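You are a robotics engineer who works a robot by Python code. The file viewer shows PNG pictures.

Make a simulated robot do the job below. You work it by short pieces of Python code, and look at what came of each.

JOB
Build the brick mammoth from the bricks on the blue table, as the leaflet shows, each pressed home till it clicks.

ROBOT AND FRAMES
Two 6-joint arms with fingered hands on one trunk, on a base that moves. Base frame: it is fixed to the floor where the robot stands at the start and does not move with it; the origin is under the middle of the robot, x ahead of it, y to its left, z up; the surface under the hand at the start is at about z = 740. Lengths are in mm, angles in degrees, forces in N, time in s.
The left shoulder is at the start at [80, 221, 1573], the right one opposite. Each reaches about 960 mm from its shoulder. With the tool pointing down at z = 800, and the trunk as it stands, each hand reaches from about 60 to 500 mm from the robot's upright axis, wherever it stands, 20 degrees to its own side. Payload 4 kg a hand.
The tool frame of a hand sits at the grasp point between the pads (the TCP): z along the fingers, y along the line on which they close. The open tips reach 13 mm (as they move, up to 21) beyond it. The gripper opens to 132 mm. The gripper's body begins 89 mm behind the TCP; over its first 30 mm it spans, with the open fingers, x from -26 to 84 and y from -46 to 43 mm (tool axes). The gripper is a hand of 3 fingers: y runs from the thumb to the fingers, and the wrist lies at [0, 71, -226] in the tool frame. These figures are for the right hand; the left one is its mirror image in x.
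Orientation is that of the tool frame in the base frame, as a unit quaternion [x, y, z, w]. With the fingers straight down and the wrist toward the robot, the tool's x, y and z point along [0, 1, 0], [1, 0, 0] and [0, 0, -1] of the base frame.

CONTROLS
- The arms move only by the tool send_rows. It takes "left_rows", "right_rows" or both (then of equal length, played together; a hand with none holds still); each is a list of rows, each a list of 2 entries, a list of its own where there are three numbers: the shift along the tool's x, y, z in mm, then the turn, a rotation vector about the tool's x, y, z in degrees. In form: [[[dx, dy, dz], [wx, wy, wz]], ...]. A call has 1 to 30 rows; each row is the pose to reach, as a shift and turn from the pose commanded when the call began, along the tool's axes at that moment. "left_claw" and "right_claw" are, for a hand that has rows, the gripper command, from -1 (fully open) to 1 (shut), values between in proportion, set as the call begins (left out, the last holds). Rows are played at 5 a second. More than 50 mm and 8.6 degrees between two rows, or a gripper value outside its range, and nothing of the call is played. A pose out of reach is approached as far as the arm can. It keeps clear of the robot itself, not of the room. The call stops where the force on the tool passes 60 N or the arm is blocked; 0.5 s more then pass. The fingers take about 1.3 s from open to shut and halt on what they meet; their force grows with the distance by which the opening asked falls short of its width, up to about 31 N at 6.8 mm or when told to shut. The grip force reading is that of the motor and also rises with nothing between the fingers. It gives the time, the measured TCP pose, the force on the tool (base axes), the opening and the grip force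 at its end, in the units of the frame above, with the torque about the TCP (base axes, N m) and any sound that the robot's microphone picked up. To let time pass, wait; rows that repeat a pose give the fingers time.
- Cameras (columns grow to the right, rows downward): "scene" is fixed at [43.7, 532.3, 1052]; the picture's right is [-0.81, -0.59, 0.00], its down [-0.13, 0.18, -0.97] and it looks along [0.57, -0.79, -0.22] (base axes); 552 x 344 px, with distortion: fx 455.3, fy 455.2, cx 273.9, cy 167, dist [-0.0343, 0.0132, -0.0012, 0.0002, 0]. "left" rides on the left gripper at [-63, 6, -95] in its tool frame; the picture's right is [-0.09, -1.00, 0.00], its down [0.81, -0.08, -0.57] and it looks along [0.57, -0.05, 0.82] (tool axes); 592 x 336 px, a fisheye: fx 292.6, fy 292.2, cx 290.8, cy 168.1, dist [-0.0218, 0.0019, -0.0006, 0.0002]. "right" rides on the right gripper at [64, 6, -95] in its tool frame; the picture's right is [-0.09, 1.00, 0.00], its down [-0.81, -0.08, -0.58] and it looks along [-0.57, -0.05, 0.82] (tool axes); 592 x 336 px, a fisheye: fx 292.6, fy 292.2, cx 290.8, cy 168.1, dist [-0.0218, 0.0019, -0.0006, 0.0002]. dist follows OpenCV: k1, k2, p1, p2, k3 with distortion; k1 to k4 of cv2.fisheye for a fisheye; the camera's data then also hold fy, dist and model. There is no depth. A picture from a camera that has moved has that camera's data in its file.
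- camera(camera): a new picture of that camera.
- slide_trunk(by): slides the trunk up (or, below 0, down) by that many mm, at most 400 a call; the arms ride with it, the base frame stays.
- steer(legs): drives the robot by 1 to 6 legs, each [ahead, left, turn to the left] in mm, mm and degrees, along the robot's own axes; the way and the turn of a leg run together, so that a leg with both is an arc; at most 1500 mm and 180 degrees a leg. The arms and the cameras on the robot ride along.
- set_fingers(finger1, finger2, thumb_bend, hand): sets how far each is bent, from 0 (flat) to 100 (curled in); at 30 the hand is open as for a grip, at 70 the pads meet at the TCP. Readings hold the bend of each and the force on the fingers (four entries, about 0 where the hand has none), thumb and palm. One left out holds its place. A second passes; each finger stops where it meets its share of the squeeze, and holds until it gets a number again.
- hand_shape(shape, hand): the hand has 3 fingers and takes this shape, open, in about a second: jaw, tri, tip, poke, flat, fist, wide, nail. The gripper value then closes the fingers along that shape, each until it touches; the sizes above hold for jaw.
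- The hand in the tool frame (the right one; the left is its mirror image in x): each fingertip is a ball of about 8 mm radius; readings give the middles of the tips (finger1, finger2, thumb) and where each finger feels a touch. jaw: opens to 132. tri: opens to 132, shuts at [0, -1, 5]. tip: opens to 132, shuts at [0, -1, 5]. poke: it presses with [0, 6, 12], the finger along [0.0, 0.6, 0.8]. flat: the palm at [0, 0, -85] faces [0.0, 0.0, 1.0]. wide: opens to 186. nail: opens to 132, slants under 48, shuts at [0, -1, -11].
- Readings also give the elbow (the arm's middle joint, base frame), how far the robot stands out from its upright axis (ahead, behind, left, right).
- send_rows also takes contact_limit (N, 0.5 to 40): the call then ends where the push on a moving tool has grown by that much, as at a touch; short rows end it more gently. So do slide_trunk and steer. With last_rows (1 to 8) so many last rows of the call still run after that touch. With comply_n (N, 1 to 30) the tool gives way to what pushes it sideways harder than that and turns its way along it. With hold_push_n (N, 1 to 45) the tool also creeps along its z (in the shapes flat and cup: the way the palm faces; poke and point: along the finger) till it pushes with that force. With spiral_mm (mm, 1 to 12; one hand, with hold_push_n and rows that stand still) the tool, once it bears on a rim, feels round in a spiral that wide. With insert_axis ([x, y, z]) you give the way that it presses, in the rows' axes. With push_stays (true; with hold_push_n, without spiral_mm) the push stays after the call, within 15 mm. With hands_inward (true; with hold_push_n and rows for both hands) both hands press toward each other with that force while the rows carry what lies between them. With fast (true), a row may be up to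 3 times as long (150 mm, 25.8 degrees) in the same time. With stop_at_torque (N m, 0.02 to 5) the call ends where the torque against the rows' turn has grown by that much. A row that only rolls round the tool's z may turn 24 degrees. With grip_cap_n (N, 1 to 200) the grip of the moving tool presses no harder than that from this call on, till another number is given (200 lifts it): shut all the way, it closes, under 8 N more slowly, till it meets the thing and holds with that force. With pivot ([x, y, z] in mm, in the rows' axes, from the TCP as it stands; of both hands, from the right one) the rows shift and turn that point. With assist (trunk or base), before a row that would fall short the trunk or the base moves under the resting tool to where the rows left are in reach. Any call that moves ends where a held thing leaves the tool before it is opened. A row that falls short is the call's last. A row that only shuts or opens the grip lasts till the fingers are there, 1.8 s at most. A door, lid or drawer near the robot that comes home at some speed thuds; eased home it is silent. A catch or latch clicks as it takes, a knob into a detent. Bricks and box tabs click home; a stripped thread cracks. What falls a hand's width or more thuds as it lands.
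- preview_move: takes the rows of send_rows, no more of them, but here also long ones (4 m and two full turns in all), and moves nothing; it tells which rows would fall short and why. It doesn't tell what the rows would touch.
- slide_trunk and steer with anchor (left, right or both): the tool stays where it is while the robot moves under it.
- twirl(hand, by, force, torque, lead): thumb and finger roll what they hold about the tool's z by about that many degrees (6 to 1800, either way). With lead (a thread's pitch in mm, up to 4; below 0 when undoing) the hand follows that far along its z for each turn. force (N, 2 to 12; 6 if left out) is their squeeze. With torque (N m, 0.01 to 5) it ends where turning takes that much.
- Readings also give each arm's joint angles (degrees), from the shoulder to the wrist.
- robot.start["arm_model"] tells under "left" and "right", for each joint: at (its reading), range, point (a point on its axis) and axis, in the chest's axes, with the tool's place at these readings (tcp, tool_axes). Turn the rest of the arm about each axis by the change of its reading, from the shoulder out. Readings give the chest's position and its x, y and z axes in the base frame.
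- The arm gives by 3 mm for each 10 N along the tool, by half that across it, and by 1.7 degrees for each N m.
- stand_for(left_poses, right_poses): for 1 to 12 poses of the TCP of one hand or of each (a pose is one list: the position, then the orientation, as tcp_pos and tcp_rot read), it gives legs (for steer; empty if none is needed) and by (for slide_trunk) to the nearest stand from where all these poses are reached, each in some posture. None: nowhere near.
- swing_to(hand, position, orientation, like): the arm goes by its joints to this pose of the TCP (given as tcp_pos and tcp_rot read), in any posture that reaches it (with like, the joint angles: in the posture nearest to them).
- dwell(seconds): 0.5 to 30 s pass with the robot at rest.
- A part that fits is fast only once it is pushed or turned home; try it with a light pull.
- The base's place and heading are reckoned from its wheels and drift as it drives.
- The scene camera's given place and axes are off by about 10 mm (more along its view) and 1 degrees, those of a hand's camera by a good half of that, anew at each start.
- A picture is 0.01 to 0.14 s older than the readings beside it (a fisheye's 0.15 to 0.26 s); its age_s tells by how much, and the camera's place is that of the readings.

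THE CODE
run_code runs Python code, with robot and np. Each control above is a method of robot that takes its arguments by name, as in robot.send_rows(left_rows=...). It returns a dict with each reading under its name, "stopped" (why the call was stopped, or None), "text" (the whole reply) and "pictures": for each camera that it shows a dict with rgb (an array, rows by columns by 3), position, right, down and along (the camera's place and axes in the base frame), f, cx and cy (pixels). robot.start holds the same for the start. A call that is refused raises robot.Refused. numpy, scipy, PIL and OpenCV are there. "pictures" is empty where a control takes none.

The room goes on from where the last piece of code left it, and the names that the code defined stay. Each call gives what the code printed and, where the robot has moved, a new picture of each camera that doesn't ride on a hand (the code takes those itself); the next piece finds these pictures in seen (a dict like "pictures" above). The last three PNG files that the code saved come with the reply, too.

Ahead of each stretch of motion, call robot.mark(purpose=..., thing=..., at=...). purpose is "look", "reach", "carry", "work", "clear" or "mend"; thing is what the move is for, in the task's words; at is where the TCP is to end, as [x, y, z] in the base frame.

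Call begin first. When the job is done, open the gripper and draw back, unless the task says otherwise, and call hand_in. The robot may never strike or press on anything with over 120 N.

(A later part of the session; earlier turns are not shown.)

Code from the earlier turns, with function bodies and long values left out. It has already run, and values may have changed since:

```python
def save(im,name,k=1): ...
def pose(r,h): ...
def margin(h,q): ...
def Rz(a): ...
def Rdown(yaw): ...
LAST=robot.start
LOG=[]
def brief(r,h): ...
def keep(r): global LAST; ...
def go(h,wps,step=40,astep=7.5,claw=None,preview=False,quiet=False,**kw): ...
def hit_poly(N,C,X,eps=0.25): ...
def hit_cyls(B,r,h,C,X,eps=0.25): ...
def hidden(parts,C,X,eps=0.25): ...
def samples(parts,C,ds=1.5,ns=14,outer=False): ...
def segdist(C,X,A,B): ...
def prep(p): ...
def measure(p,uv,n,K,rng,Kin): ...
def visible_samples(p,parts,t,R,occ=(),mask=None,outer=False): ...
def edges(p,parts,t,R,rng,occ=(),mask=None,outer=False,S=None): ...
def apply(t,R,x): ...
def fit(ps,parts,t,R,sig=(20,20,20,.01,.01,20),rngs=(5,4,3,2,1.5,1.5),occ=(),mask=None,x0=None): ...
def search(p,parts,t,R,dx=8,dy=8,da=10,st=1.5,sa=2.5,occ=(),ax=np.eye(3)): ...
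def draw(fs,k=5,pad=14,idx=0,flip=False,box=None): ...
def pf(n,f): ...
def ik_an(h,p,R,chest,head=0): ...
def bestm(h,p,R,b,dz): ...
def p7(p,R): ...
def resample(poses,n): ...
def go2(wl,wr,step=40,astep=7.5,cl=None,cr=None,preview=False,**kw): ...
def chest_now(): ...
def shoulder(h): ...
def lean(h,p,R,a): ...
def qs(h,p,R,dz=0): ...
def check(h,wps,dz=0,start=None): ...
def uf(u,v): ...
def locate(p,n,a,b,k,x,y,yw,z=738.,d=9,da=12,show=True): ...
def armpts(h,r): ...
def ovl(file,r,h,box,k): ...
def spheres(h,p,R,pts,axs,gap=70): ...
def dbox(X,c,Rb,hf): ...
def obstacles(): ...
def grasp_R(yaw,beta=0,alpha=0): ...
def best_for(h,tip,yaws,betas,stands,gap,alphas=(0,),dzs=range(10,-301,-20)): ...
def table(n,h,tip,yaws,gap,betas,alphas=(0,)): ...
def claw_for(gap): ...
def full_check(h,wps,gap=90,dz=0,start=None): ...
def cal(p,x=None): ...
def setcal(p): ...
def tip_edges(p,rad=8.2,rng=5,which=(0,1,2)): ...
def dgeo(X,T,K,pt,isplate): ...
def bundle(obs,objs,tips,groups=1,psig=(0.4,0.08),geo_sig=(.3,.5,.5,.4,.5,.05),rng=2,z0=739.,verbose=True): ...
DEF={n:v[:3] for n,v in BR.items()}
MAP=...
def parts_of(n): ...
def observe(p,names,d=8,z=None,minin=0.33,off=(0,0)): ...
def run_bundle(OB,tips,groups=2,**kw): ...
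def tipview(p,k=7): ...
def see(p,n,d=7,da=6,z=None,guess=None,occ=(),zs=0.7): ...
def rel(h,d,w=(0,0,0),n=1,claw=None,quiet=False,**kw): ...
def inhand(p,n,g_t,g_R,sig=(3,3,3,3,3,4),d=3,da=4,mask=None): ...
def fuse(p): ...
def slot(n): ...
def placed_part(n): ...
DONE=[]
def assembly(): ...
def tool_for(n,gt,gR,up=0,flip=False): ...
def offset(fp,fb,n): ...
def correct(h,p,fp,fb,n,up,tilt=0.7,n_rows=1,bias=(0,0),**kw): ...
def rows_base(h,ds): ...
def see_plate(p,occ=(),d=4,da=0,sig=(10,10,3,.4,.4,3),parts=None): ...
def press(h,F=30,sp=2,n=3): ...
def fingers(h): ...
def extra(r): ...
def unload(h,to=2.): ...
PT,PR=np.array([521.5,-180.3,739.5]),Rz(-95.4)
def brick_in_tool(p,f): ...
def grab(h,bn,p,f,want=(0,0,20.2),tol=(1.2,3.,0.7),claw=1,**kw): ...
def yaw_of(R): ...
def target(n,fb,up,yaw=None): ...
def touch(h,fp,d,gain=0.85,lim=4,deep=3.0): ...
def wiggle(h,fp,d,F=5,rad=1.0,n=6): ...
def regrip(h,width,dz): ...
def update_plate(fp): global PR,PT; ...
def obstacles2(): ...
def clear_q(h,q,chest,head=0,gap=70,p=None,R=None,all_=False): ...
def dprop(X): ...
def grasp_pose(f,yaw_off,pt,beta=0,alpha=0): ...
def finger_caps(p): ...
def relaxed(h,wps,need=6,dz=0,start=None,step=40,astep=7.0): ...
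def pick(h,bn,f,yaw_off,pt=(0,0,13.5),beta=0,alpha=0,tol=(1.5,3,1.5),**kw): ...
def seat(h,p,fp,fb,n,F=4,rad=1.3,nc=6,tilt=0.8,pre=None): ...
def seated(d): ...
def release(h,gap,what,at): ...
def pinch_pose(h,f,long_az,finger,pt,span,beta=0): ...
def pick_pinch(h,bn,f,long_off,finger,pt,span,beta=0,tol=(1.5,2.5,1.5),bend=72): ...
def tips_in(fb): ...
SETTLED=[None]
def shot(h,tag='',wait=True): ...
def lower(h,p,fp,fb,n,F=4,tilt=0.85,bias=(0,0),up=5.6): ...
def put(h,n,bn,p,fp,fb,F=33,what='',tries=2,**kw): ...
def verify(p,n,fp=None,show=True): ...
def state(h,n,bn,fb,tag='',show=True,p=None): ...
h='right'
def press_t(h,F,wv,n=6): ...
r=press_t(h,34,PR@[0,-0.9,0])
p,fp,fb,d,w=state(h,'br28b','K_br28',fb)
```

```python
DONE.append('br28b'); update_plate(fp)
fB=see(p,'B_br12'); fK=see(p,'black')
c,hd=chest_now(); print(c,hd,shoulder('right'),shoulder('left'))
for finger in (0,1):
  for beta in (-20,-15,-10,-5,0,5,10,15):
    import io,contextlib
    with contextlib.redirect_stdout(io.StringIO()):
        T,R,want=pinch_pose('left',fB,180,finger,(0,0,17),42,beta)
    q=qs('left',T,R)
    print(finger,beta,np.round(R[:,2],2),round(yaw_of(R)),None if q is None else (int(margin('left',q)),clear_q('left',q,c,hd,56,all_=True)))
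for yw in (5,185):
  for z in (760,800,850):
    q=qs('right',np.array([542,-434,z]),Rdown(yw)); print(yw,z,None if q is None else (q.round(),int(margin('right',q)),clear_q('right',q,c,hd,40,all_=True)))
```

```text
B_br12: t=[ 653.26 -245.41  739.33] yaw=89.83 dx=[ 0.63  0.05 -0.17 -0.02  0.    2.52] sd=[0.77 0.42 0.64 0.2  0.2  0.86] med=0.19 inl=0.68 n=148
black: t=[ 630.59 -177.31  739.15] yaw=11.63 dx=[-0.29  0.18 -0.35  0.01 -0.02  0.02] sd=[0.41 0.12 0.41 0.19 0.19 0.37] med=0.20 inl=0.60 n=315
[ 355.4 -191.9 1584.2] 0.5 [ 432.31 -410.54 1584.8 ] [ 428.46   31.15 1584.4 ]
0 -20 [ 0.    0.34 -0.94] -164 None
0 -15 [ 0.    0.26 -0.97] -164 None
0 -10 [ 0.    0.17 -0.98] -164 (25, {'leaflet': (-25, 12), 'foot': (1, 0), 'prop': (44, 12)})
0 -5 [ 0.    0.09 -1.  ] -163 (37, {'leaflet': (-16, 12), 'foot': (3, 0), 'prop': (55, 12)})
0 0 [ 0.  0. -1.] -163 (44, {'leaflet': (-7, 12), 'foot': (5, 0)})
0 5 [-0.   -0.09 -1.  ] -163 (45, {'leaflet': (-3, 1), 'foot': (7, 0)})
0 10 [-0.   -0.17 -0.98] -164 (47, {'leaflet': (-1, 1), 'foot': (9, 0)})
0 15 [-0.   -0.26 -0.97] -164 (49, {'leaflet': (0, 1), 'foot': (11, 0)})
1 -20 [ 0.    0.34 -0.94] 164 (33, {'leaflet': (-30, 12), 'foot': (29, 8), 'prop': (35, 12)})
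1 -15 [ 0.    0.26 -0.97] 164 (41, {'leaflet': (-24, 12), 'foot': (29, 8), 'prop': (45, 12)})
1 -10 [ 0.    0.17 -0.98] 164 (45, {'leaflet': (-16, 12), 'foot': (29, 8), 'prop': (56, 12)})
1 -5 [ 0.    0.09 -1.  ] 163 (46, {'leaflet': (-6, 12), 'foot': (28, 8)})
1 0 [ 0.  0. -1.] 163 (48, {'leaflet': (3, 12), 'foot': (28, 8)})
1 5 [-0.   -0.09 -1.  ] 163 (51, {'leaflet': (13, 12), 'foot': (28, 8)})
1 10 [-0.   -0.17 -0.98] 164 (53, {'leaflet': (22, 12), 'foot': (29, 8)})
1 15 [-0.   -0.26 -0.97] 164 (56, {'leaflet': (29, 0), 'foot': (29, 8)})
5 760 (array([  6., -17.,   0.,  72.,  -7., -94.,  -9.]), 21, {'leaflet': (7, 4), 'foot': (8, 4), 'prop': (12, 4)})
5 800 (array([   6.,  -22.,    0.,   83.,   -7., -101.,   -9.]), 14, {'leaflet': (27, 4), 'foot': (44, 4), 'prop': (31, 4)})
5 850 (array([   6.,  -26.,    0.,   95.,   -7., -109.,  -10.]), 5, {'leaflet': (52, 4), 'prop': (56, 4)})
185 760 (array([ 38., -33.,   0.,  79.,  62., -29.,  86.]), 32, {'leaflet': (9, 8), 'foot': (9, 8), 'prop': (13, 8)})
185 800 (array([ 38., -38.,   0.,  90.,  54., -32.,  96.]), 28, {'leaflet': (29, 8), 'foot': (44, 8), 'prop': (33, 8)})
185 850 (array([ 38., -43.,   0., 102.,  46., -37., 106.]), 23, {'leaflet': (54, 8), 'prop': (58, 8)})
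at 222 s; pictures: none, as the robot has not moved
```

```python
last=None
for L in LOG:
    if 'left_bend' in L and (abs(L['left_bend'][0]-L['left_bend'][1])>4):
        s=(L['left_bend'],L['left_fingertips'])
        print(L['t'],L['left_bend'],L['left_fingertips'],L['left_finger forces'],L['left_ft_force'],L['left_finger_gap'])
print()
seen_b=set()
for L in LOG:
    if 'left_bend' in L and L.get('left_shape')=='jaw' and max(L['left_finger forces'])<0.5:
        b=tuple(L['left_bend'])
        if b not in seen_b: seen_b.add(b); print(b,L['left_fingertips'],L['left_finger_gap'])
```

```text
(30.0, 30.0, 30.0) [[-12.5, 74.7, 4.4], [11.5, 73.9, 4.7], [0.5, -75.5, 4.2]] 131.8
(45.0, 45.0, 45.0) [[-13.0, 48.7, 5.3], [11.9, 49.4, 5.9], [-0.1, -50.3, 4.5]] 84.5
(48.0, 48.0, 49.0) [[-11.6, 43.7, 4.3], [12.3, 44.1, 6.0], [0.7, -42.8, 2.9]] 67.9
(49.0, 49.0, 49.0) [[-11.9, 43.3, 5.1], [11.3, 43.1, 5.2], [-0.2, -42.6, 3.9]] 68.8
(46.0, 46.0, 47.0) [[-11.8, 47.2, 4.7], [12.1, 47.2, 4.7], [-0.2, -47.8, 4.3]] 76.5
(48.0, 48.0, 48.0) [[-11.9, 45.1, 5.6], [12.1, 44.5, 4.3], [0.2, -46.1, 3.6]] 72.7
(47.0, 47.0, 48.0) [[-12.6, 46.8, 4.7], [11.8, 45.7, 4.2], [-0.1, -47.5, 4.1]] 74.2
(57.0, 57.0, 57.0) [[-11.3, 29.0, 4.5], [11.9, 28.9, 5.3], [0.4, -30.1, 3.9]] 41.6
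(50.0, 49.0, 50.0) [[-12.2, 40.4, 4.9], [12.1, 43.4, 5.3], [0.1, -41.4, 4.1]] 65.8
(50.0, 50.0, 50.0) [[-12.2, 40.4, 4.9], [12.4, 39.6, 4.5], [0.1, -41.4, 4.1]] 64.6
(56.0, 56.0, 56.0) [[-11.9, 31.8, 4.6], [12.9, 31.1, 4.8], [-0.1, -32.9, 4.1]] 47.7
(56.0, 57.0, 56.0) [[-12.5, 30.8, 5.8], [12.1, 30.7, 5.3], [0.9, -30.6, 3.1]] 46.6
at 222 s; pictures: none, as the robot has not moved
```

```python
idx=[k for k,L in enumerate(LOG) if 'right_bend' in L and abs(L['right_bend'][0]-L['right_bend'][1])>4]
for k in range(idx[0]-2,idx[-1]+3):
    L=LOG[k]; print(L['t'],L['right_tcp_pos'],L['right_bend'],L['right_fingertips'],L['right_finger forces'],L['right_ft_force'],L.get('right_touch'))
```

```text
101.7 [808.9, -625.1, 759.2] [56.0, 56.0, 56.0] [[12.2, 31.4, 4.2], [-12.1, 31.9, 5.1], [-0.5, -32.9, 5.8]] [0.0, 0.0, 0.0, 0.0, 0.0, 0.0] [0.4, -0.1, 0.0] None
102.2 [805.9, -625.2, 760.5] [56.0, 56.0, 56.0] [[12.2, 31.4, 4.2], [-12.1, 31.9, 5.1], [-0.5, -32.9, 5.8]] [0.0, 0.0, 0.0, 0.0, 0.1, 0.1] [-0.2, 0.6, -0.3] None
104.1 [806.7, -625.6, 760.0] [68.0, 60.0, 63.0] [[11.7, 13.0, 2.6], [-11.5, 24.8, 5.1], [-1.0, -16.0, 1.6]] [9.8, 16.6, 0.1, 0.0, 18.2, 0.0] [0.2, 0.1, 2.3] [[6.4, 12.4, 2.1], [-10.8, 20.4, 4.0], [-1.1, -11.2, 1.9]]
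106.4 [833.3, -622.9, 993.3] [69.0, 60.0, 63.0] [[12.2, 12.0, 2.2], [-12.1, 23.6, 4.6], [-1.0, -16.0, 1.6]] [9.4, 22.0, 0.0, 0.0, 26.2, 0.0] [0.7, -0.4, 0.5] [[6.3, 11.6, 0.8], [-11.5, 20.1, 4.4], [-1.0, -10.5, 2.8]]
107.9 [834.2, -622.8, 1054.0] [69.0, 60.0, 64.0] [[11.7, 12.3, 3.5], [-12.1, 23.6, 4.6], [-1.0, -16.0, 1.6]] [9.2, 22.8, 0.0, 0.0, 26.2, 0.0] [-0.2, -0.2, -0.4] [[5.6, 11.9, 2.6], [-10.7, 19.3, 4.7], [-1.7, -11.6, 1.4]]
113.1 [510.5, -236.0, 773.6] [70.0, 62.0, 64.0] [[12.2, 9.6, 2.8], [-11.2, 22.6, 4.1], [-0.1, -16.7, 2.7]] [6.7, 24.2, 0.0, 0.1, 25.0, 0.0] [-0.3, 0.4, 0.1] [[5.8, 10.9, 1.7], [-11.1, 19.5, 3.6], [-1.2, -11.9, 2.6]]
113.9 [513.9, -235.5, 769.1] [69.0, 62.0, 64.0] [[12.2, 9.6, 2.8], [-11.2, 22.6, 4.1], [-0.1, -16.7, 2.7]] [6.7, 24.4, 0.0, 0.0, 25.2, 0.1] [-0.2, -0.5, 0.6] [[6.2, 10.3, 1.3], [-11.3, 18.9, 3.8], [-0.7, -11.0, 2.6]]
116.0 [512.8, -236.1, 767.9] [69.0, 61.0, 64.0] [[11.9, 10.5, 2.8], [-11.2, 22.6, 4.1], [0.1, -17.4, 1.7]] [6.4, 24.7, 0.0, 0.0, 25.2, 0.0] [-0.1, -1.7, 3.1] [[6.0, 11.9, 1.1], [-11.1, 19.6, 3.8], [-1.3, -10.8, 2.8]]
117.4 [512.0, -235.8, 762.0] [71.0, 60.0, 64.0] [[12.1, 9.8, 0.8], [-11.4, 25.0, 4.1], [-0.7, -15.1, 1.5]] [10.0, 21.8, 0.1, 0.0, 38.7, 0.0] [-5.0, -1.3, 21.0] [[5.6, 9.9, 0.3], [-10.4, 20.6, 4.2], [-0.9, -11.0, 2.8]]
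118.2 [512.7, -235.1, 762.5] [70.0, 60.0, 64.0] [[12.1, 9.8, 0.8], [-11.4, 25.0, 4.1], [-0.7, -15.1, 1.5]] [10.4, 20.4, 0.1, 0.1, 28.2, 0.1] [-2.0, 1.6, 5.0] [[5.9, 9.9, 0.4], [-10.9, 21.2, 4.2], [-1.6, -9.6, 0.5]]
120.8 [513.2, -235.3, 762.9] [57.0, 55.0, 57.0] [[11.9, 28.7, 4.4], [-12.0, 32.6, 4.3], [-0.7, -28.8, 3.0]] [0.0, 0.0, 0.0, 0.1, 0.3, 0.0] [-0.8, 0.8, 1.5] [None, None, [0.3, -26.3, 11.7]]
121.6 [511.6, -238.3, 786.8] [56.0, 56.0, 56.0] [[12.2, 30.8, 5.0], [-12.3, 30.5, 6.0], [0.1, -32.5, 3.7]] [0.1, 0.1, 0.0, 0.1, 0.0, 0.1] [0.8, 0.7, 1.4] None
at 222 s; pictures: none, as the robot has not moved
```

```python
print(len(LOG),[ (L['t']) for L in LOG][-80:])
for k,L in enumerate(LOG):
    for hh in ('left','right'):
        b=L.get(hh+'_bend')
        if b and L['t']>122 and (max(b)-min(b)>3): print(hh,L['t'],L[hh+'_tcp_pos'],b,L[hh+'_fingertips'],L[hh+'_finger forces'],L[hh+'_ft_force'],L.get(hh+'_touch'))
```

```text
130 [101.7, 102.2, 104.1, 106.4, 107.9, 113.1, 113.9, 116.0, 117.4, 118.2, 120.8, 121.6, 123.2, 124.4, 125.0, 126.4, 128.4, 129.3, 131.5, 133.1, 133.9, 135.0, 138.0, 139.8, 141.2, 141.7, 143.5, 147.1, 148.0, 150.4, 151.8, 152.8, 154.0, 155.1, 158.2, 159.6, 160.7, 162.0, 164.5, 165.0, 166.4, 166.9, 169.1, 171.3, 172.7, 173.4, 175.1, 176.1, 179.8, 180.3, 181.4, 181.9, 183.4, 183.9, 188.2, 188.7, 189.7, 190.2, 192.3, 194.0, 194.7, 196.3, 199.1, 200.0, 203.7, 205.2, 206.3, 206.8, 207.9, 208.4, 209.8, 211.3, 211.8, 213.4, 216.0, 216.5, 218.3, 218.8, 221.0, 222.4]
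left 160.7 [662.0, -5.2, 756.8] [56.0, 57.0, 70.0] [[-12.1, 30.1, 8.0], [11.9, 28.9, 5.3], [-0.1, -11.3, 6.5]] [16.7, 0.0, 0.0, 0.0, 12.6, 0.1] [0.4, 3.1, 8.4] [[-11.3, 26.5, 11.1], None, [-1.9, -6.2, 6.5]]
left 162.0 [662.0, -7.0, 803.5] [55.0, 57.0, 70.0] [[-12.1, 32.2, 9.2], [11.9, 28.9, 5.3], [-0.1, -9.7, 7.0]] [10.1, 0.0, 0.1, 0.1, 10.2, 0.0] [-0.5, 0.5, 0.4] [[-9.7, 27.0, 9.1], None, [-2.0, -4.2, 6.9]]
left 164.5 [522.3, -242.4, 792.7] [55.0, 57.0, 70.0] [[-12.1, 32.2, 9.2], [11.9, 28.9, 5.3], [0.4, -8.8, 5.8]] [10.2, 0.0, 0.0, 0.0, 10.2, 0.0] [0.2, 0.0, 0.1] [[-10.1, 27.7, 8.7], None, [-1.9, -4.2, 7.2]]
left 165.0 [522.3, -242.7, 792.6] [55.0, 57.0, 70.0] [[-12.1, 32.2, 9.2], [11.9, 28.9, 5.3], [0.4, -8.8, 5.8]] [10.1, 0.0, 0.0, 0.0, 10.0, 0.0] [-0.3, -0.4, -0.8] [[-10.1, 27.2, 8.5], None, [-2.5, -3.6, 7.2]]
left 166.4 [525.7, -247.5, 786.5] [55.0, 57.0, 70.0] [[-12.1, 32.2, 9.2], [11.9, 28.9, 5.3], [0.4, -8.8, 5.8]] [10.3, 0.0, 0.0, 0.0, 10.5, 0.0] [0.7, 0.3, 3.2] [[-9.6, 27.0, 9.2], None, [-2.6, -4.2, 7.5]]
left 166.9 [525.6, -247.5, 786.4] [55.0, 57.0, 70.0] [[-12.1, 32.2, 9.2], [11.9, 28.9, 5.3], [0.4, -8.8, 5.8]] [10.3, 0.0, 0.1, 0.1, 10.8, 0.1] [1.4, -0.2, 3.2] [[-10.8, 27.2, 8.6], None, [-2.1, -3.9, 7.3]]
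left 169.1 [523.4, -246.2, 785.8] [54.0, 57.0, 70.0] [[-12.1, 32.2, 9.2], [11.9, 28.9, 5.3], [0.8, -9.1, 6.2]] [10.4, 0.0, 0.0, 0.1, 10.2, 0.0] [0.0, 0.1, 3.2] [[-9.9, 26.7, 8.3], None, [-1.9, -3.5, 6.4]]
left 171.3 [524.8, -243.8, 785.4] [54.0, 57.0, 70.0] [[-11.9, 32.8, 9.2], [11.9, 28.9, 5.3], [0.8, -9.1, 6.2]] [10.3, 0.0, 0.0, 0.0, 11.0, 0.1] [1.0, -0.6, 3.9] [[-9.2, 27.9, 7.3], None, [-2.2, -3.0, 5.8]]
left 172.7 [524.5, -243.6, 781.3] [54.0, 57.0, 70.0] [[-12.4, 33.0, 7.8], [11.9, 28.9, 5.3], [0.8, -9.1, 6.2]] [11.2, 0.0, 0.0, 0.0, 12.7, 0.0] [1.3, 1.0, 12.1] [[-10.1, 28.1, 7.7], None, [-2.2, -2.5, 6.6]]
left 173.4 [524.3, -241.9, 781.7] [54.0, 57.0, 70.0] [[-11.5, 32.9, 8.6], [11.9, 28.9, 5.3], [0.8, -9.1, 6.2]] [10.7, 0.0, 0.0, 0.0, 11.4, 0.0] [1.3, -1.2, 1.9] [[-10.2, 28.7, 8.3], None, [-1.4, -3.0, 6.5]]
right 200.0 [568.7, -439.7, 900.3] [5.0, 4.0, 30.0] [[11.7, 100.1, -10.9], [-12.2, 101.0, -12.4], [0.7, -98.4, -11.0]] [0.0, 0.1, 0.0, 0.0, 0.0, 0.0] [1.5, -0.1, -0.2] None
right 203.7 [844.7, -224.3, 900.9] [24.0, 24.0, 31.0] [[11.5, 80.9, 1.2], [-11.8, 81.4, 1.6], [0.5, -82.4, 0.0]] [0.1, 0.0, 0.0, 0.0, 0.0, 0.0] [0.7, 0.1, -0.4] None
right 205.2 [844.9, -225.1, 826.3] [24.0, 24.0, 31.0] [[11.5, 80.9, 1.2], [-11.8, 81.4, 1.6], [0.5, -82.4, 0.0]] [0.1, 0.0, 0.1, 0.0, 0.1, 0.1] [1.0, 0.1, 0.0] None
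right 206.3 [870.8, -257.4, 799.5] [24.0, 24.0, 31.0] [[11.5, 80.9, 1.2], [-11.8, 81.4, 1.6], [0.5, -82.4, 0.0]] [0.0, 0.0, 0.0, 0.0, 0.1, 0.0] [-0.5, -0.1, 0.0] None
right 206.8 [873.1, -257.7, 800.3] [24.0, 24.0, 31.0] [[11.5, 80.9, 1.2], [-11.8, 81.4, 1.6], [0.5, -82.4, 0.0]] [0.0, 0.0, 0.0, 0.1, 0.0, 0.0] [0.0, -0.3, -0.5] None
right 207.9 [868.7, -257.5, 758.3] [24.0, 24.0, 31.0] [[11.5, 80.9, 1.2], [-11.8, 81.4, 1.6], [0.5, -82.4, 0.0]] [0.0, 0.0, 0.1, 0.1, 0.0, 0.0] [-0.4, -0.1, 0.2] None
right 208.4 [869.1, -257.5, 758.2] [24.0, 24.0, 31.0] [[11.5, 80.9, 1.2], [-11.8, 81.4, 1.6], [0.5, -82.4, 0.0]] [0.0, 0.0, 0.0, 0.1, 0.0, 0.1] [0.9, -0.8, 0.0] None
right 209.8 [872.4, -257.5, 760.1] [24.0, 24.0, 31.0] [[11.5, 80.9, 1.2], [-11.8, 81.4, 1.6], [0.5, -82.4, 0.0]] [0.0, 0.2, 0.0, 0.0, 0.0, 0.0] [0.2, -0.1, -0.5] None
at 222 s; pictures: none, as the robot has not moved
```

```python
h='right'
robot.mark(purpose='clear',thing='brown 2x8 brick',at=[536,-172,838])
unload(h,0.); rel(h,[0,0,0],claw=1-142/93,quiet=True); fingers(h)
p0,R0=pose(LAST,h); go(h,[(p0+[0,0,18],R0),(p0+[0,-2,34],lean(h,p0,R0,2))],step=20)
TB,RB,wantB=pinch_pose('left',fB,fB['yaw']+90,1,(-3,0,17.5),42,5)
PRr=relaxed('right',[((520,-260,842),Rdown(60)),((505,-425,815),Rdown(8))])
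full_check('right',PRr,140)
PLl=[((600,-80,880),Rdown(-165)),(TB+[0,8,45],RB)]
full_check('left',PLl,60)
```

```text
t=223.3 right pos=[ 537.5 -171.8  804.7] yaw=81.4 z=[-0.029, -0.006, -1.0] F=[-0.5, 0.2, -0.4] M=[0.16, -0.03, 0.02] gap=120.6 grip=31.1 q=[-69.1, 0.2, 0.0, 64.5, -6.8, -104.6, -11.8] stop=None
   tips [[12.3, 78.8, 2.6], [-12.3, 78.8, 3.4], [0.0, -80.0, 2.1]] bend [25.0, 26.0, 30.0] ff [0.1, 0.0, 0.0, 0.0, 0.1, 0.1] touch None
t=226.0 right pos=[ 536.4 -175.1  835.9] yaw=81.3 z=[-0.019, 0.019, -1.0] F=[-0.1, -0.2, 0.2] M=[0.01, -0.01, -0.02] gap=140.3 grip=0.1 q=[-68.9, -4.2, 0.0, 75.6, -7.1, -109.8, -12.6] stop=None
pinch yaw 163.28637066027602 line az 179.82820481121553
lean [2, 2, 4, 2, 2, 0, 0, 0, 0, 0, 0, 0]
right 6/101le 6/112le 7/117le 6/93le 7/70le 7/52le 8/43le 9/38le 11/33le 12/29le 13/26le 13/25le | last q [   2.  -28.    0.   89.   -6. -101.   -9.]
left 26/160gr 28/179gr 30/199gr 32/220gr 34/206le 37/181le 41/148le 45/114le 50/81le 51/45le 51/28le | last q [ -55.   -9.    0.   73.  -39.  -34. -113.]
at 226 s; pictures: scene
```

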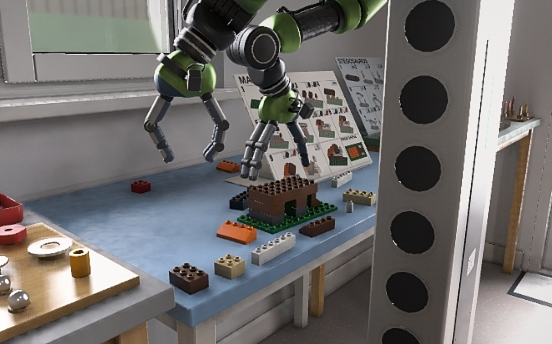

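```python
def cf(h,gap): return float(np.clip(1-gap/(93. if LAST[h+'_shape']=='wide' else 66.),-1,1))
robot.mark(purpose='reach',thing='brown 1x2 brick',at=TB.tolist())
r=go2(PLl,PRr,step=42,cr=cf('right',40)); extra(r); fingers('right')
r=keep(robot.set_fingers(hand='left',finger1=33,finger2=55,thumb_bend=55)); fingers('left'); SETTLED[0]=LAST
h='left'; p=shot(h,'over_B'); fB=see(p,'B_br12',d=5); save(draw(fB,3,box=(100,0,492,336)),'a.png')
pr=shot('right','over_H'); fH=see(pr,'H_wh'); save(draw(fH,2,box=(0,0,592,336)),'b.png')
```

```text
t=229.0 left pos=[ 655.5 -235.1  803.8] yaw=163.3 z=[0.0, -0.084, -0.996] F=[-0.4, 0.3, 0.4] M=[-0.02, -0.03, -0.02] gap=46.6 grip=0.1 q=[-56.3, -8.7, 0.0, 72.9, -40.7, -34.9, -111.1] stop=None
t=229.0 right pos=[ 506.5 -423.4  816.2] yaw=8.3 z=[0.004, 0.005, -1.0] F=[-0.4, -0.4, 1.0] M=[-0.01, -0.02, 0.02] gap=39.5 grip=0.0 q=[0.9, -28.5, 0.0, 90.0, -5.7, -100.9, -8.0] stop=None
   tips [[12.5, 26.6, 5.0], [-11.5, 28.3, 4.0], [0.5, -28.9, 3.7]] bend [58.0, 58.0, 58.0] ff [0.0, 0.0, 0.1, 0.1, 0.1, 0.0] touch None
   tips [[-12.0, 67.1, 5.7], [12.0, 32.0, 5.1], [0.2, -34.2, 3.9]] bend [34.0, 55.0, 55.0] ff [0.0, 0.0, 0.0, 0.0, 0.0, 0.1] touch None
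B_br12: t=[ 653.28 -245.83  739.33] yaw=90.12 dx=[-0.35 -0.38 -0.17 -0.02  0.03 -1.19] sd=[0.12 0.31 0.5  0.2  0.19 0.66] med=0.17 inl=0.74 n=154
H_wh: t=[ 544.97 -459.54  739.81] yaw=-85.75 dx=[-0.73  0.73  0.31 -0.03  0.02 -0.17] sd=[0.15 0.33 0.52 0.19 0.19 0.16] med=0.20 inl=0.54 n=206
at 230 s; pictures: scene, a.png, b.png
```

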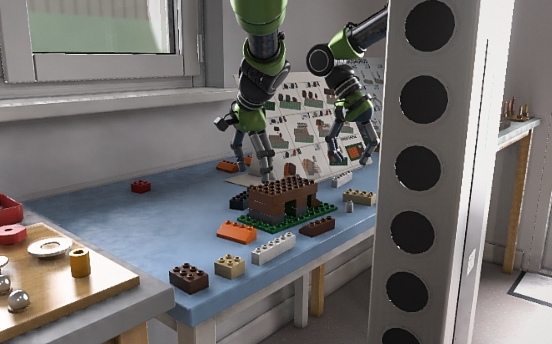

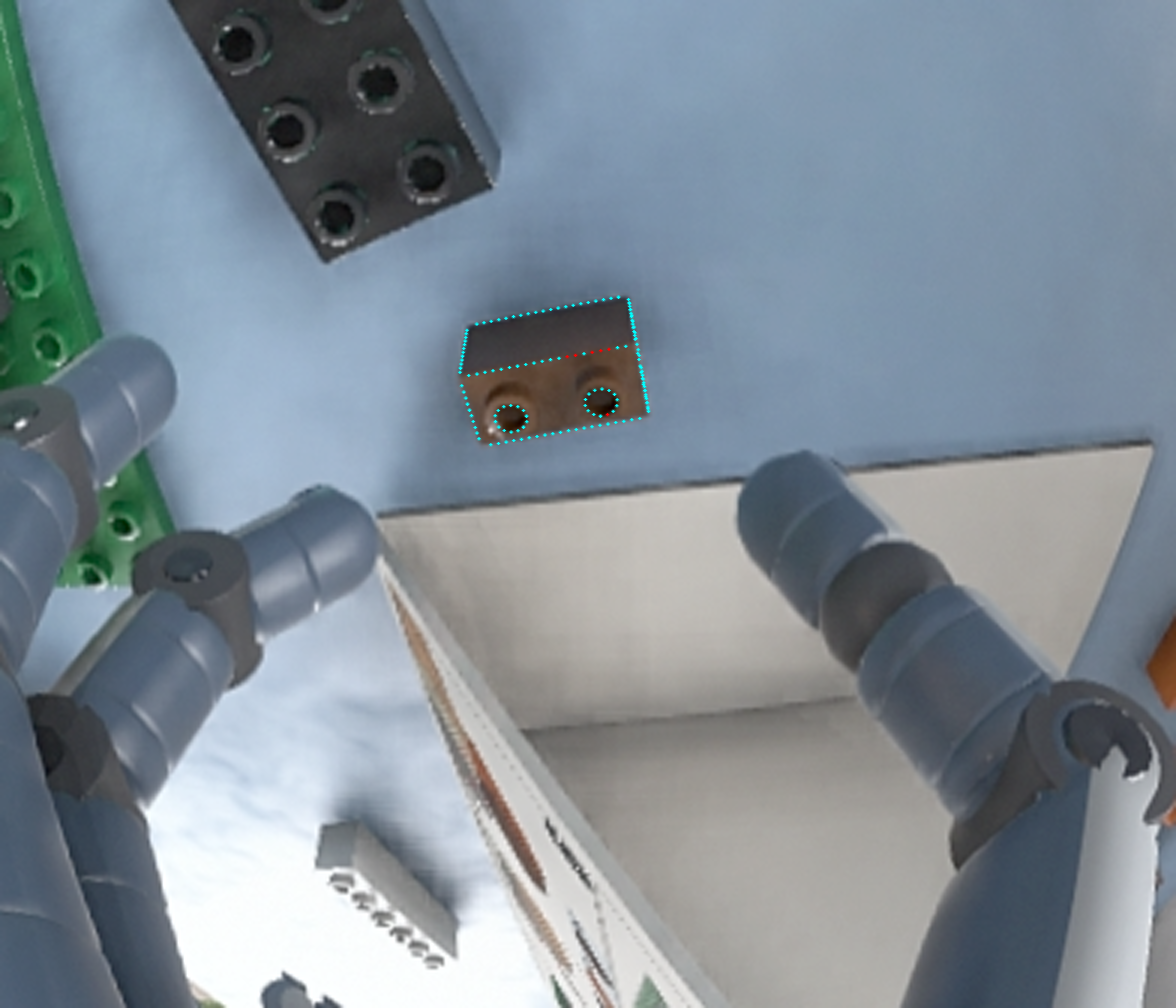

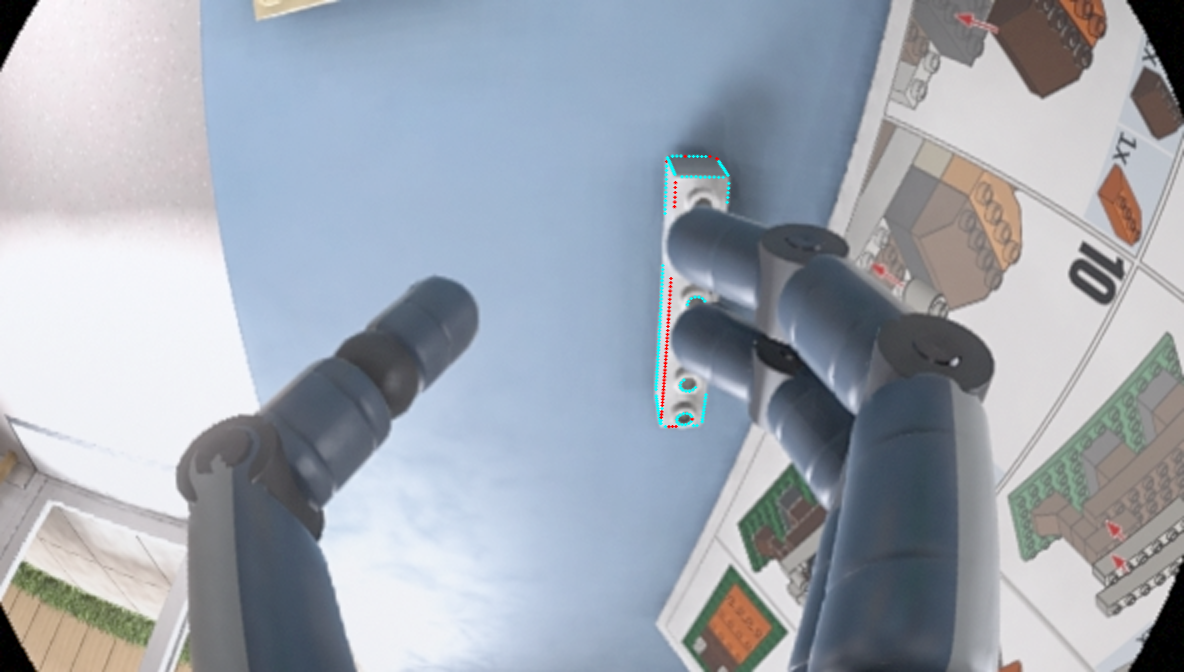

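```python
def pick_pinch(h,bn,f,long_off,finger,pt,span,beta=0,tol=(1.0,2.5,1.5),bend=72,tb=63):
    MAP[bn]=(*f['t'][:2],f['yaw']); T,Rg,want=pinch_pose(h,f,f['yaw']+long_off,finger,pt,span,beta)
    e=pose(LAST,h)[0]-f['ps'][0]['tcp'][0]
    go(h,[(T+e,Rg)],step=22)
    p=shot(h,'pre_'+bn); f2=see(p,bn,d=3,da=2,zs=1.0); print('want',want)
    gt,gR=brick_in_tool(p,f2); e=gt-want
    if (np.abs(e)>tol).any(): rel(h,p['tcp'][1]@e)
    r=keep(robot.set_fingers(hand=h,thumb_bend=tb,**{'finger%d'%(finger+1):bend})); brief(r,h); extra(r); fingers(h)
    p=shot(h,'grip_'+bn); fb=inhand(p,bn,want,gR,d=3,da=6,sig=(4,4,4,5,5,6)); save(draw(fb,5,box=(160,60,440,260)),'b.png'); tips_in(fb); return fb
MAP['H_wh']=(*fH['t'][:2],fH['yaw']); MAP['black']=(*fK['t'][:2],fK['yaw'])
fb=pick_pinch('left','B_br12',fB,90,1,(-3.3,0,17.0),42,beta=2)
```

```text
pinch yaw 163.53200930120053 line az -179.8759981755833
t=231.3 left pos=[ 653.9 -242.9  760.6] yaw=163.5 z=[-0.004, -0.035, -0.999] F=[-0.2, -0.3, 0.8] M=[0.0, 0.02, -0.03] gap=88.9 grip=0.1 q=[-58.4, -1.8, 0.0, 57.5, -49.9, -32.5, -100.1] stop=None
B_br12: t=[ 653.33 -246.59  740.04] yaw=90.02 dx=[ 0.04  0.24  0.54 -0.02  0.01 -0.11] sd=[0.12 0.3  0.42 0.19 0.2  0.62] med=0.21 inl=0.67 n=128
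want [ 2.27  1.11 20.67]
brick in tool [ 2.89 -0.33 20.83]
t=233.1 left pos=[ 654.1 -243.6  762. ] yaw=163.3 z=[-0.003, -0.032, -0.999] F=[1.9, -0.1, 2.8] M=[0.0, -0.02, 0.0] gap=74.1 grip=13.4 q=[-58.4, -1.8, 0.0, 57.7, -49.6, -32.5, -100.4] stop=None
   tips [[-11.8, 68.6, 4.9], [12.1, 22.3, 7.8], [0.0, -18.7, 1.9]] bend [33.0, 61.0, 62.0] ff [0.1, 11.5, 0.0, 0.1, 14.4, 0.1] touch [None, [10.0, 16.8, 7.1], [1.7, -13.4, 3.2]]
in hand B_br12: t=[ 2.75  2.2  20.19] tilt=[-7.81 -0.46] yaw=91.14 sd=[0.36 0.47 0.78 0.83 0.93 0.89] med=0.24 inl=0.51 n=119
tips in brick [[34.8, 56.2, 21.9], [-2.2, 20.0, 15.4], [-3.1, -23.1, 15.4]]
at 234 s; pictures: scene, b.png
```

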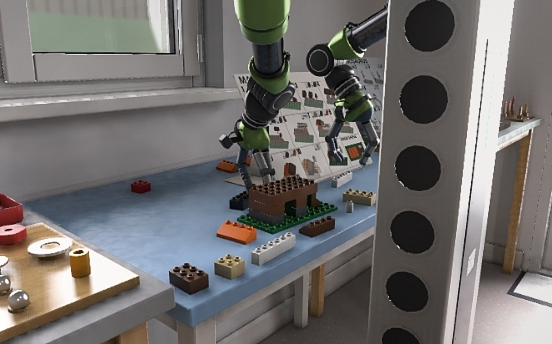

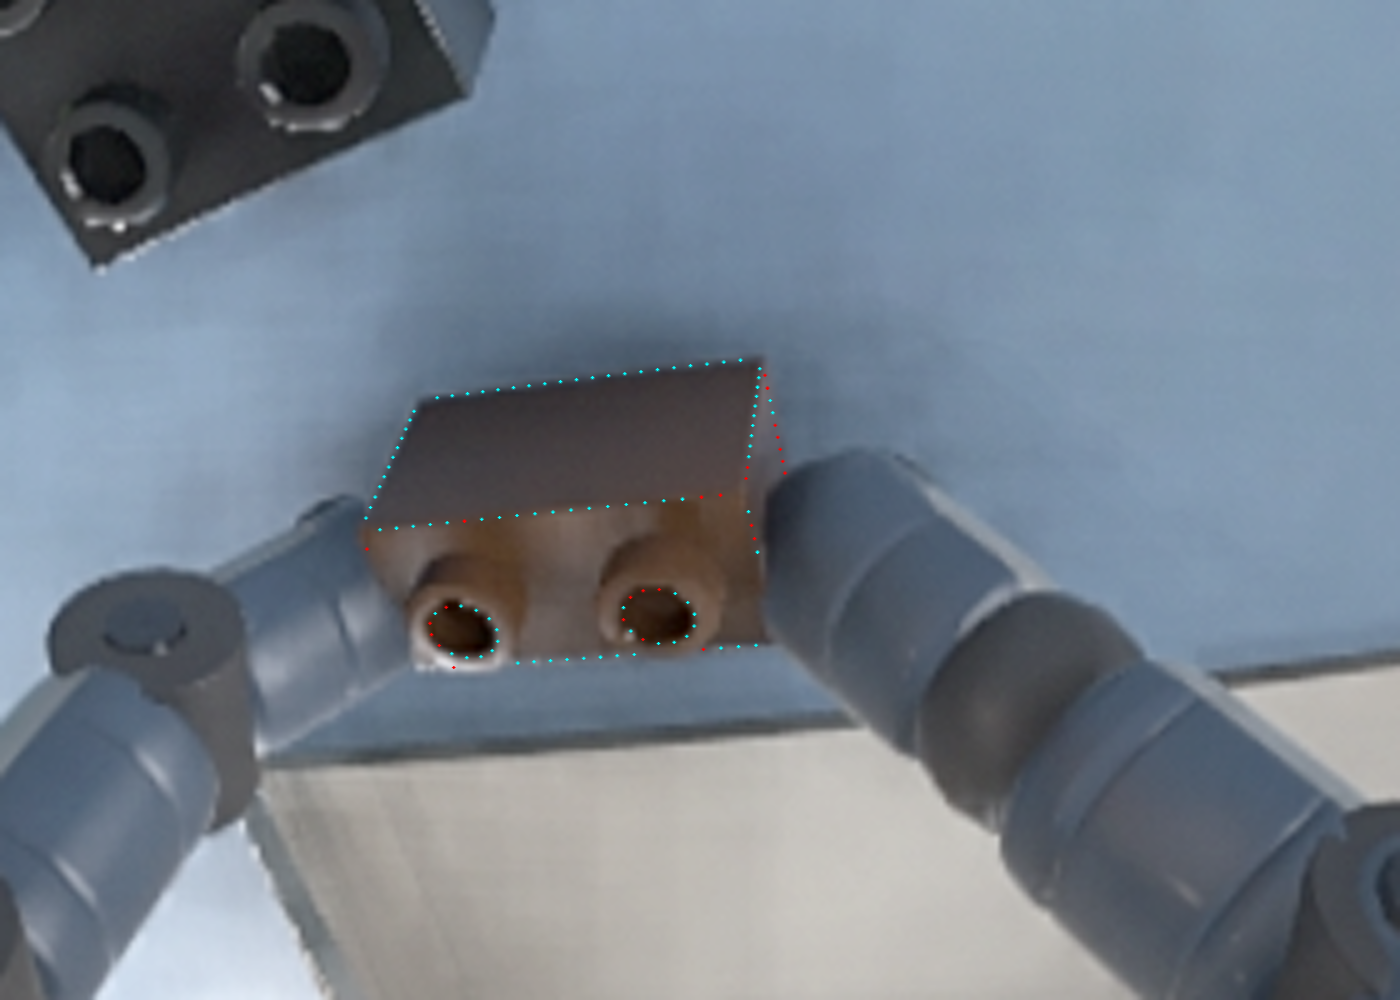

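```python
h='left'
T,Rt=target('br12b',fb,20,155)
robot.mark(purpose='carry',thing='brown 1x2 brick',at=T.tolist())
p0,R0=pose(LAST,h)
r=go(h,[(p0+[0,3,30],R0),(np.array([625,-232,838]),Rt)],step=35); extra(r); fingers(h)
p=shot(h,'lift_B'); fb=inhand(p,'B_br12',fb['gt'],fb['gR'],d=2.3,da=4.5,sig=(4,4,4,5,5,6)); save(draw(fb,5,box=(160,60,440,260)),'b.png'); tips_in(fb)
fp=see_plate(p); 
T,Rt=target('br12b',fb,20,155); print(Rt[:,2]); full_check(h,[(T+PR@[4,0,10],Rt),(T+PR@[3,0,-8],Rt)],60)
```

```text
target [ 514.39 -236.65  823.79] 153.1
t=235.0 left pos=[ 626.3 -229.4  838.9] yaw=153.5 z=[-0.141, -0.019, -0.99] F=[-0.4, -0.4, 0.3] M=[0.03, -0.02, 0.0] gap=71.8 grip=12.7 q=[-54.8, -11.9, 0.0, 84.3, -17.7, -42.0, -140.1] stop=None
   tips [[-11.8, 68.6, 4.9], [11.9, 23.9, 9.5], [-0.3, -17.1, 2.1]] bend [33.0, 59.0, 63.0] ff [0.0, 12.2, 0.0, 0.1, 12.2, 0.0] touch [None, [10.4, 19.6, 7.9], [2.0, -11.0, 2.5]]
in hand B_br12: t=[ 1.99  3.51 20.15] tilt=[-3.73 -0.56] yaw=82.00 sd=[0.33 0.35 0.62 0.82 0.67 0.7 ] med=0.21 inl=0.55 n=124
tips in brick [[34.6, 53.6, 24.4], [-2.3, 19.9, 15.1], [-3.3, -23.5, 13.9]]
plate: t=[ 518.87 -185.16  738.77] yaw=-98.89 dx=[-1.35 -0.39 -0.73  0.09  0.12  0.05] sd=[0.14 0.09 0.15 0.1  0.12 0.1 ] med=0.26 inl=0.47 n=1425
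target [ 516.39 -237.79  823.19] 152.3
[-0.2  -0.03 -0.98]
left 33/22le 39/32le 39/52le 33/73le 33/65le | last q [ -74.  -15.    0.   83.  -25.  -44. -117.]
at 235 s; pictures: scene, b.png
```

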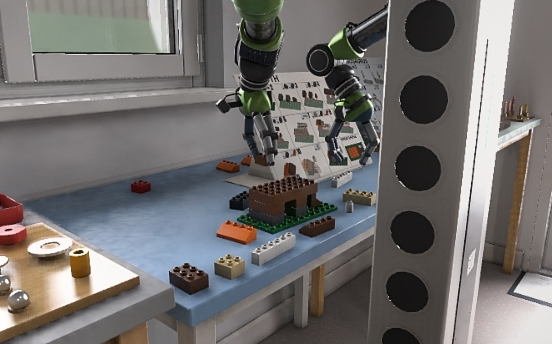

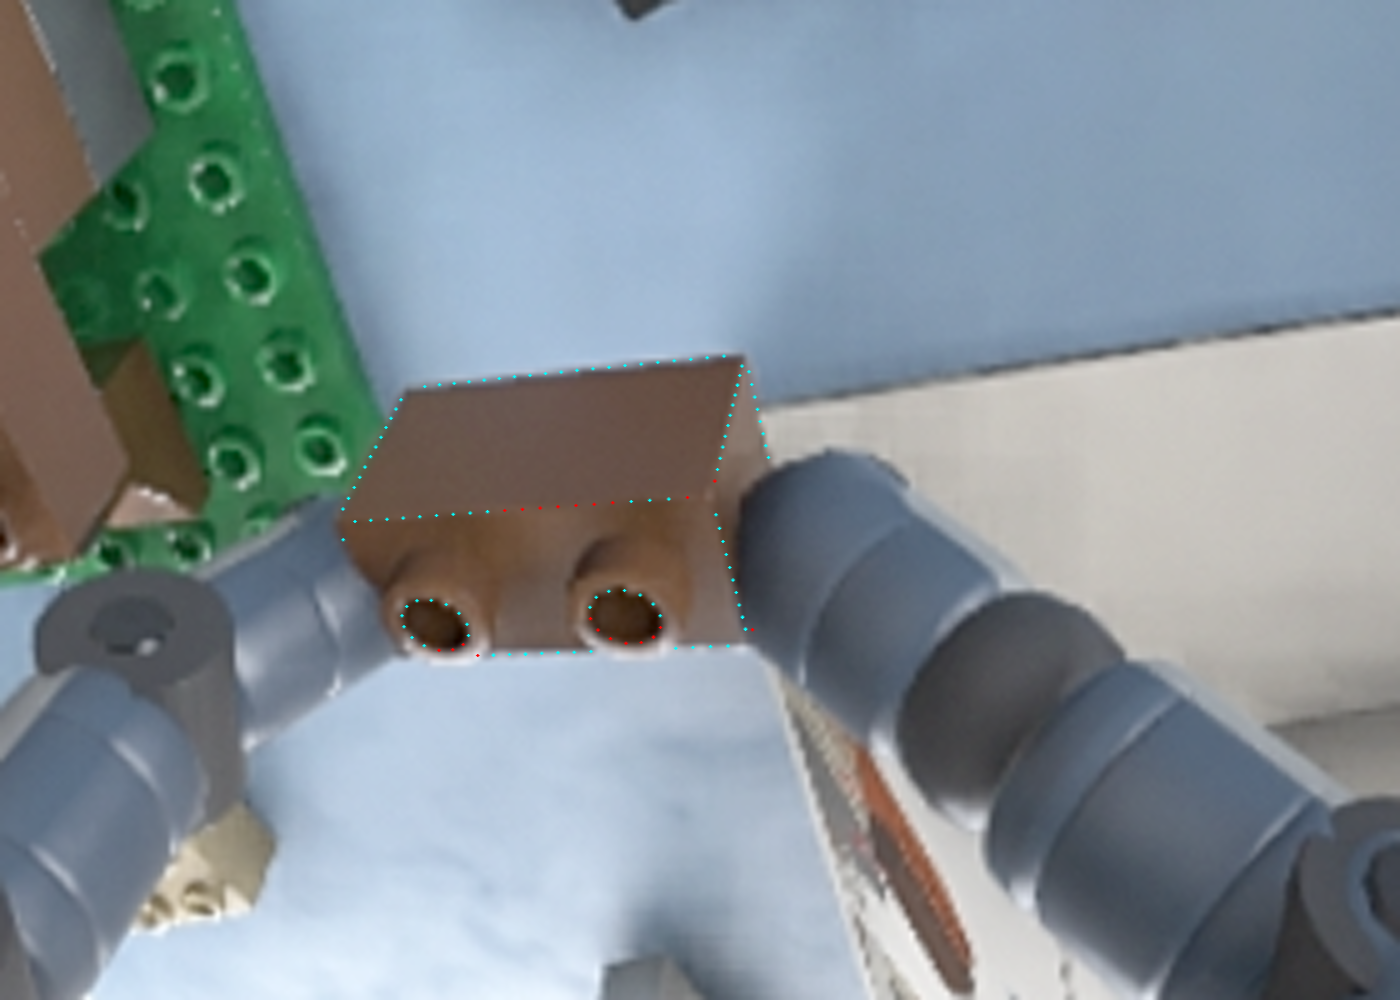

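```python
update_plate(fp); T,Rt=target('br12b',fb,0,155)
r=go(h,[(T+PR@[5,12,26],Rt),(T+PR@[3.5,0,20],Rt),(T+PR@[3,0,9],Rt)],step=35); extra(r); fingers(h)
p,fp,fb,d,w=state(h,'br12b','B_br12',fb); tips_in(fb)
```

```text
target [ 518.3  -239.78  803.19] 152.3
t=237.1 left pos=[ 517.3 -246.3  813. ] yaw=152.2 z=[-0.208, -0.026, -0.978] F=[0.2, 0.2, 0.4] M=[0.03, 0.03, 0.02] gap=71.7 grip=12.3 q=[-74.4, -14.0, 0.0, 81.4, -25.2, -44.7, -116.2] stop=None
   tips [[-11.8, 68.6, 4.9], [11.9, 23.9, 9.5], [0.8, -17.3, 1.2]] bend [33.0, 59.0, 63.0] ff [0.0, 12.2, 0.0, 0.0, 12.2, 0.0] touch [None, [10.2, 20.1, 8.6], [1.8, -11.0, 3.0]]
in hand B_br12: t=[ 1.49  3.44 18.87] tilt=[0.02 0.59] yaw=81.41 sd=[0.35 0.34 0.55 0.72 0.64 0.64] med=0.25 inl=0.57 n=126
plate: t=[ 519.02 -185.2   739.2 ] yaw=-98.79 dx=[-0.65 -0.05 -0.3   0.02  0.2   0.09] sd=[0.12 0.13 0.15 0.1  0.09 0.1 ] med=0.24 inl=0.59 n=637
offset i,j,up [ 6.73  1.41 10.89] turn [ 0.27 -0.58  0.21]
tips in brick [[34.2, 53.7, 23.8], [-2.8, 20.3, 13.9], [-5.2, -23.1, 13.5]]
at 238 s; pictures: scene, a.png
```

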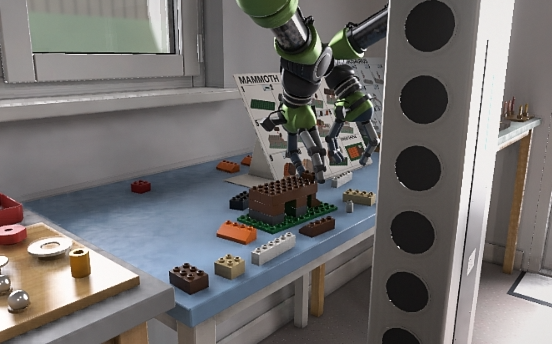

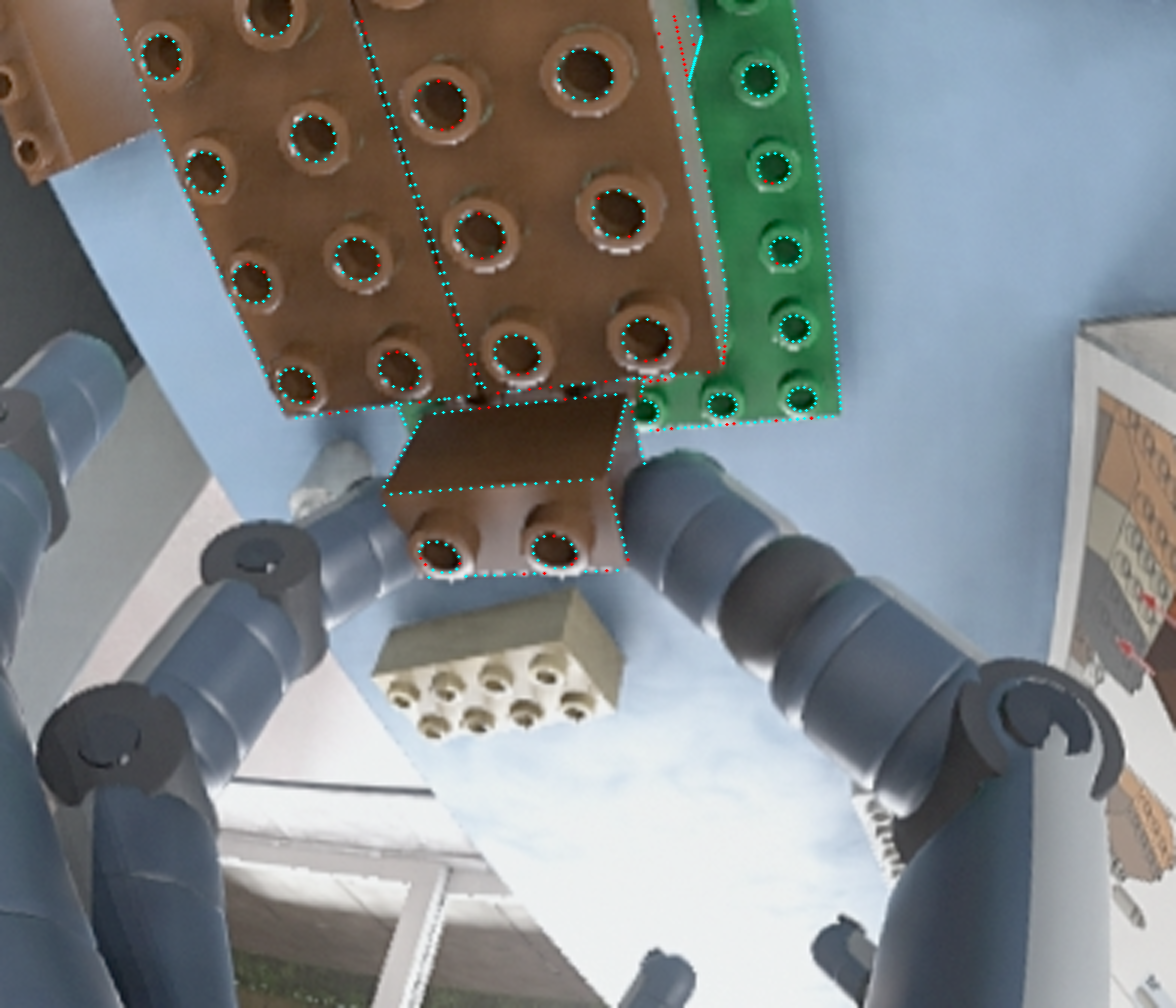

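```python
def inhand(p,n,g_t,g_R,sig=(3,3,3,3,3,4),d=3,da=4,mask=None,occ=()):
    tp,R=p['tcp']; pt=parts_of(n); t=tp+R@g_t; Rb=R@g_R; rd=DEF[n][2]=='r'
    if d: t,Rb=search(p,pt,t,Rb,d,d,0 if rd else da,0.75,1.5,ax=Rb,occ=occ)
    f=fit(p,pt,t,Rb,sig=sig,rngs=(4,3,2,1.5,1.5),mask=mask,occ=occ); f['gt']=R.T@(f['t']-tp); f['gR']=R.T@f['R']
    print(f"in hand {n}: t={f['gt']} tilt={np.degrees(f['R'][:2,2])} yaw={f['yaw']:.2f} sd={f['sd']} med={f['med']:.2f} inl={f['inl']:.2f} n={f['n']}"); return f
def state(h,n,bn,fb,tag='',show=True,p=None,sig=(1.5,1.5,1.5,2,2,2)):
    p=p or shot(h,tag); tp,R=p['tcp']
    fp=see_plate(p,occ=[(parts_of(bn),tp+R@fb['gt'],R@fb['gR'])]); oc=[(assembly(),fp['t'],fp['R'])]
    g=inhand(p,bn,fb['gt'],fb['gR'],d=0,occ=oc,sig=sig)
    if g['inl']<0.36:
        g2=inhand(p,bn,fb['gt']-[0,0,1],fb['gR'],d=3,da=3,sig=(4,4,4,4,4,4),occ=oc)
        if g2['inl']>g['inl']: g=g2
    d,w=offset(fp,g,n)
    if show: save(draw([fp,g],3,box=(100,0,492,336)),'a.png')
    return p,fp,g,d,w
update_plate(fp)
r=correct(h,p,fp,fb,'br12b',5.8,n_rows=2,bias=(1.0,0)); extra(r)
p,fp,fb,d,w=state(h,'br12b','B_br12',fb); tips_in(fb)
```

```text
offset i,j,up [ 6.73  1.41 10.89] turn [ 0.27 -0.58  0.21]
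t=238.4 left pos=[ 516.2 -239.9  806.8] yaw=152.2 z=[-0.209, -0.025, -0.978] F=[-0.4, 0.0, -0.2] M=[-0.02, 0.02, 0.0] gap=71.7 grip=12.1 q=[-74.1, -14.5, 0.0, 80.6, -25.6, -43.4, -115.7] stop=None
plate: t=[ 518.79 -185.72  740.06] yaw=-98.91 dx=[-0.23  0.28  0.56  0.01  0.15 -0.12] sd=[0.11 0.13 0.14 0.11 0.09 0.1 ] med=0.27 inl=0.56 n=668
in hand B_br12: t=[ 1.89  3.15 19.09] tilt=[-0.22  1.34] yaw=81.49 sd=[0.75 0.72 0.72 1.06 1.2  1.11] med=0.26 inl=0.53 n=75
offset i,j,up [ 0.37 -0.72  4.33] turn [ 0.57 -1.28  0.4 ]
tips in brick [[34.6, 53.5, 24.8], [-2.4, 20.3, 14.3], [-5.0, -23.1, 13.5]]
at 239 s; pictures: scene, a.png
```

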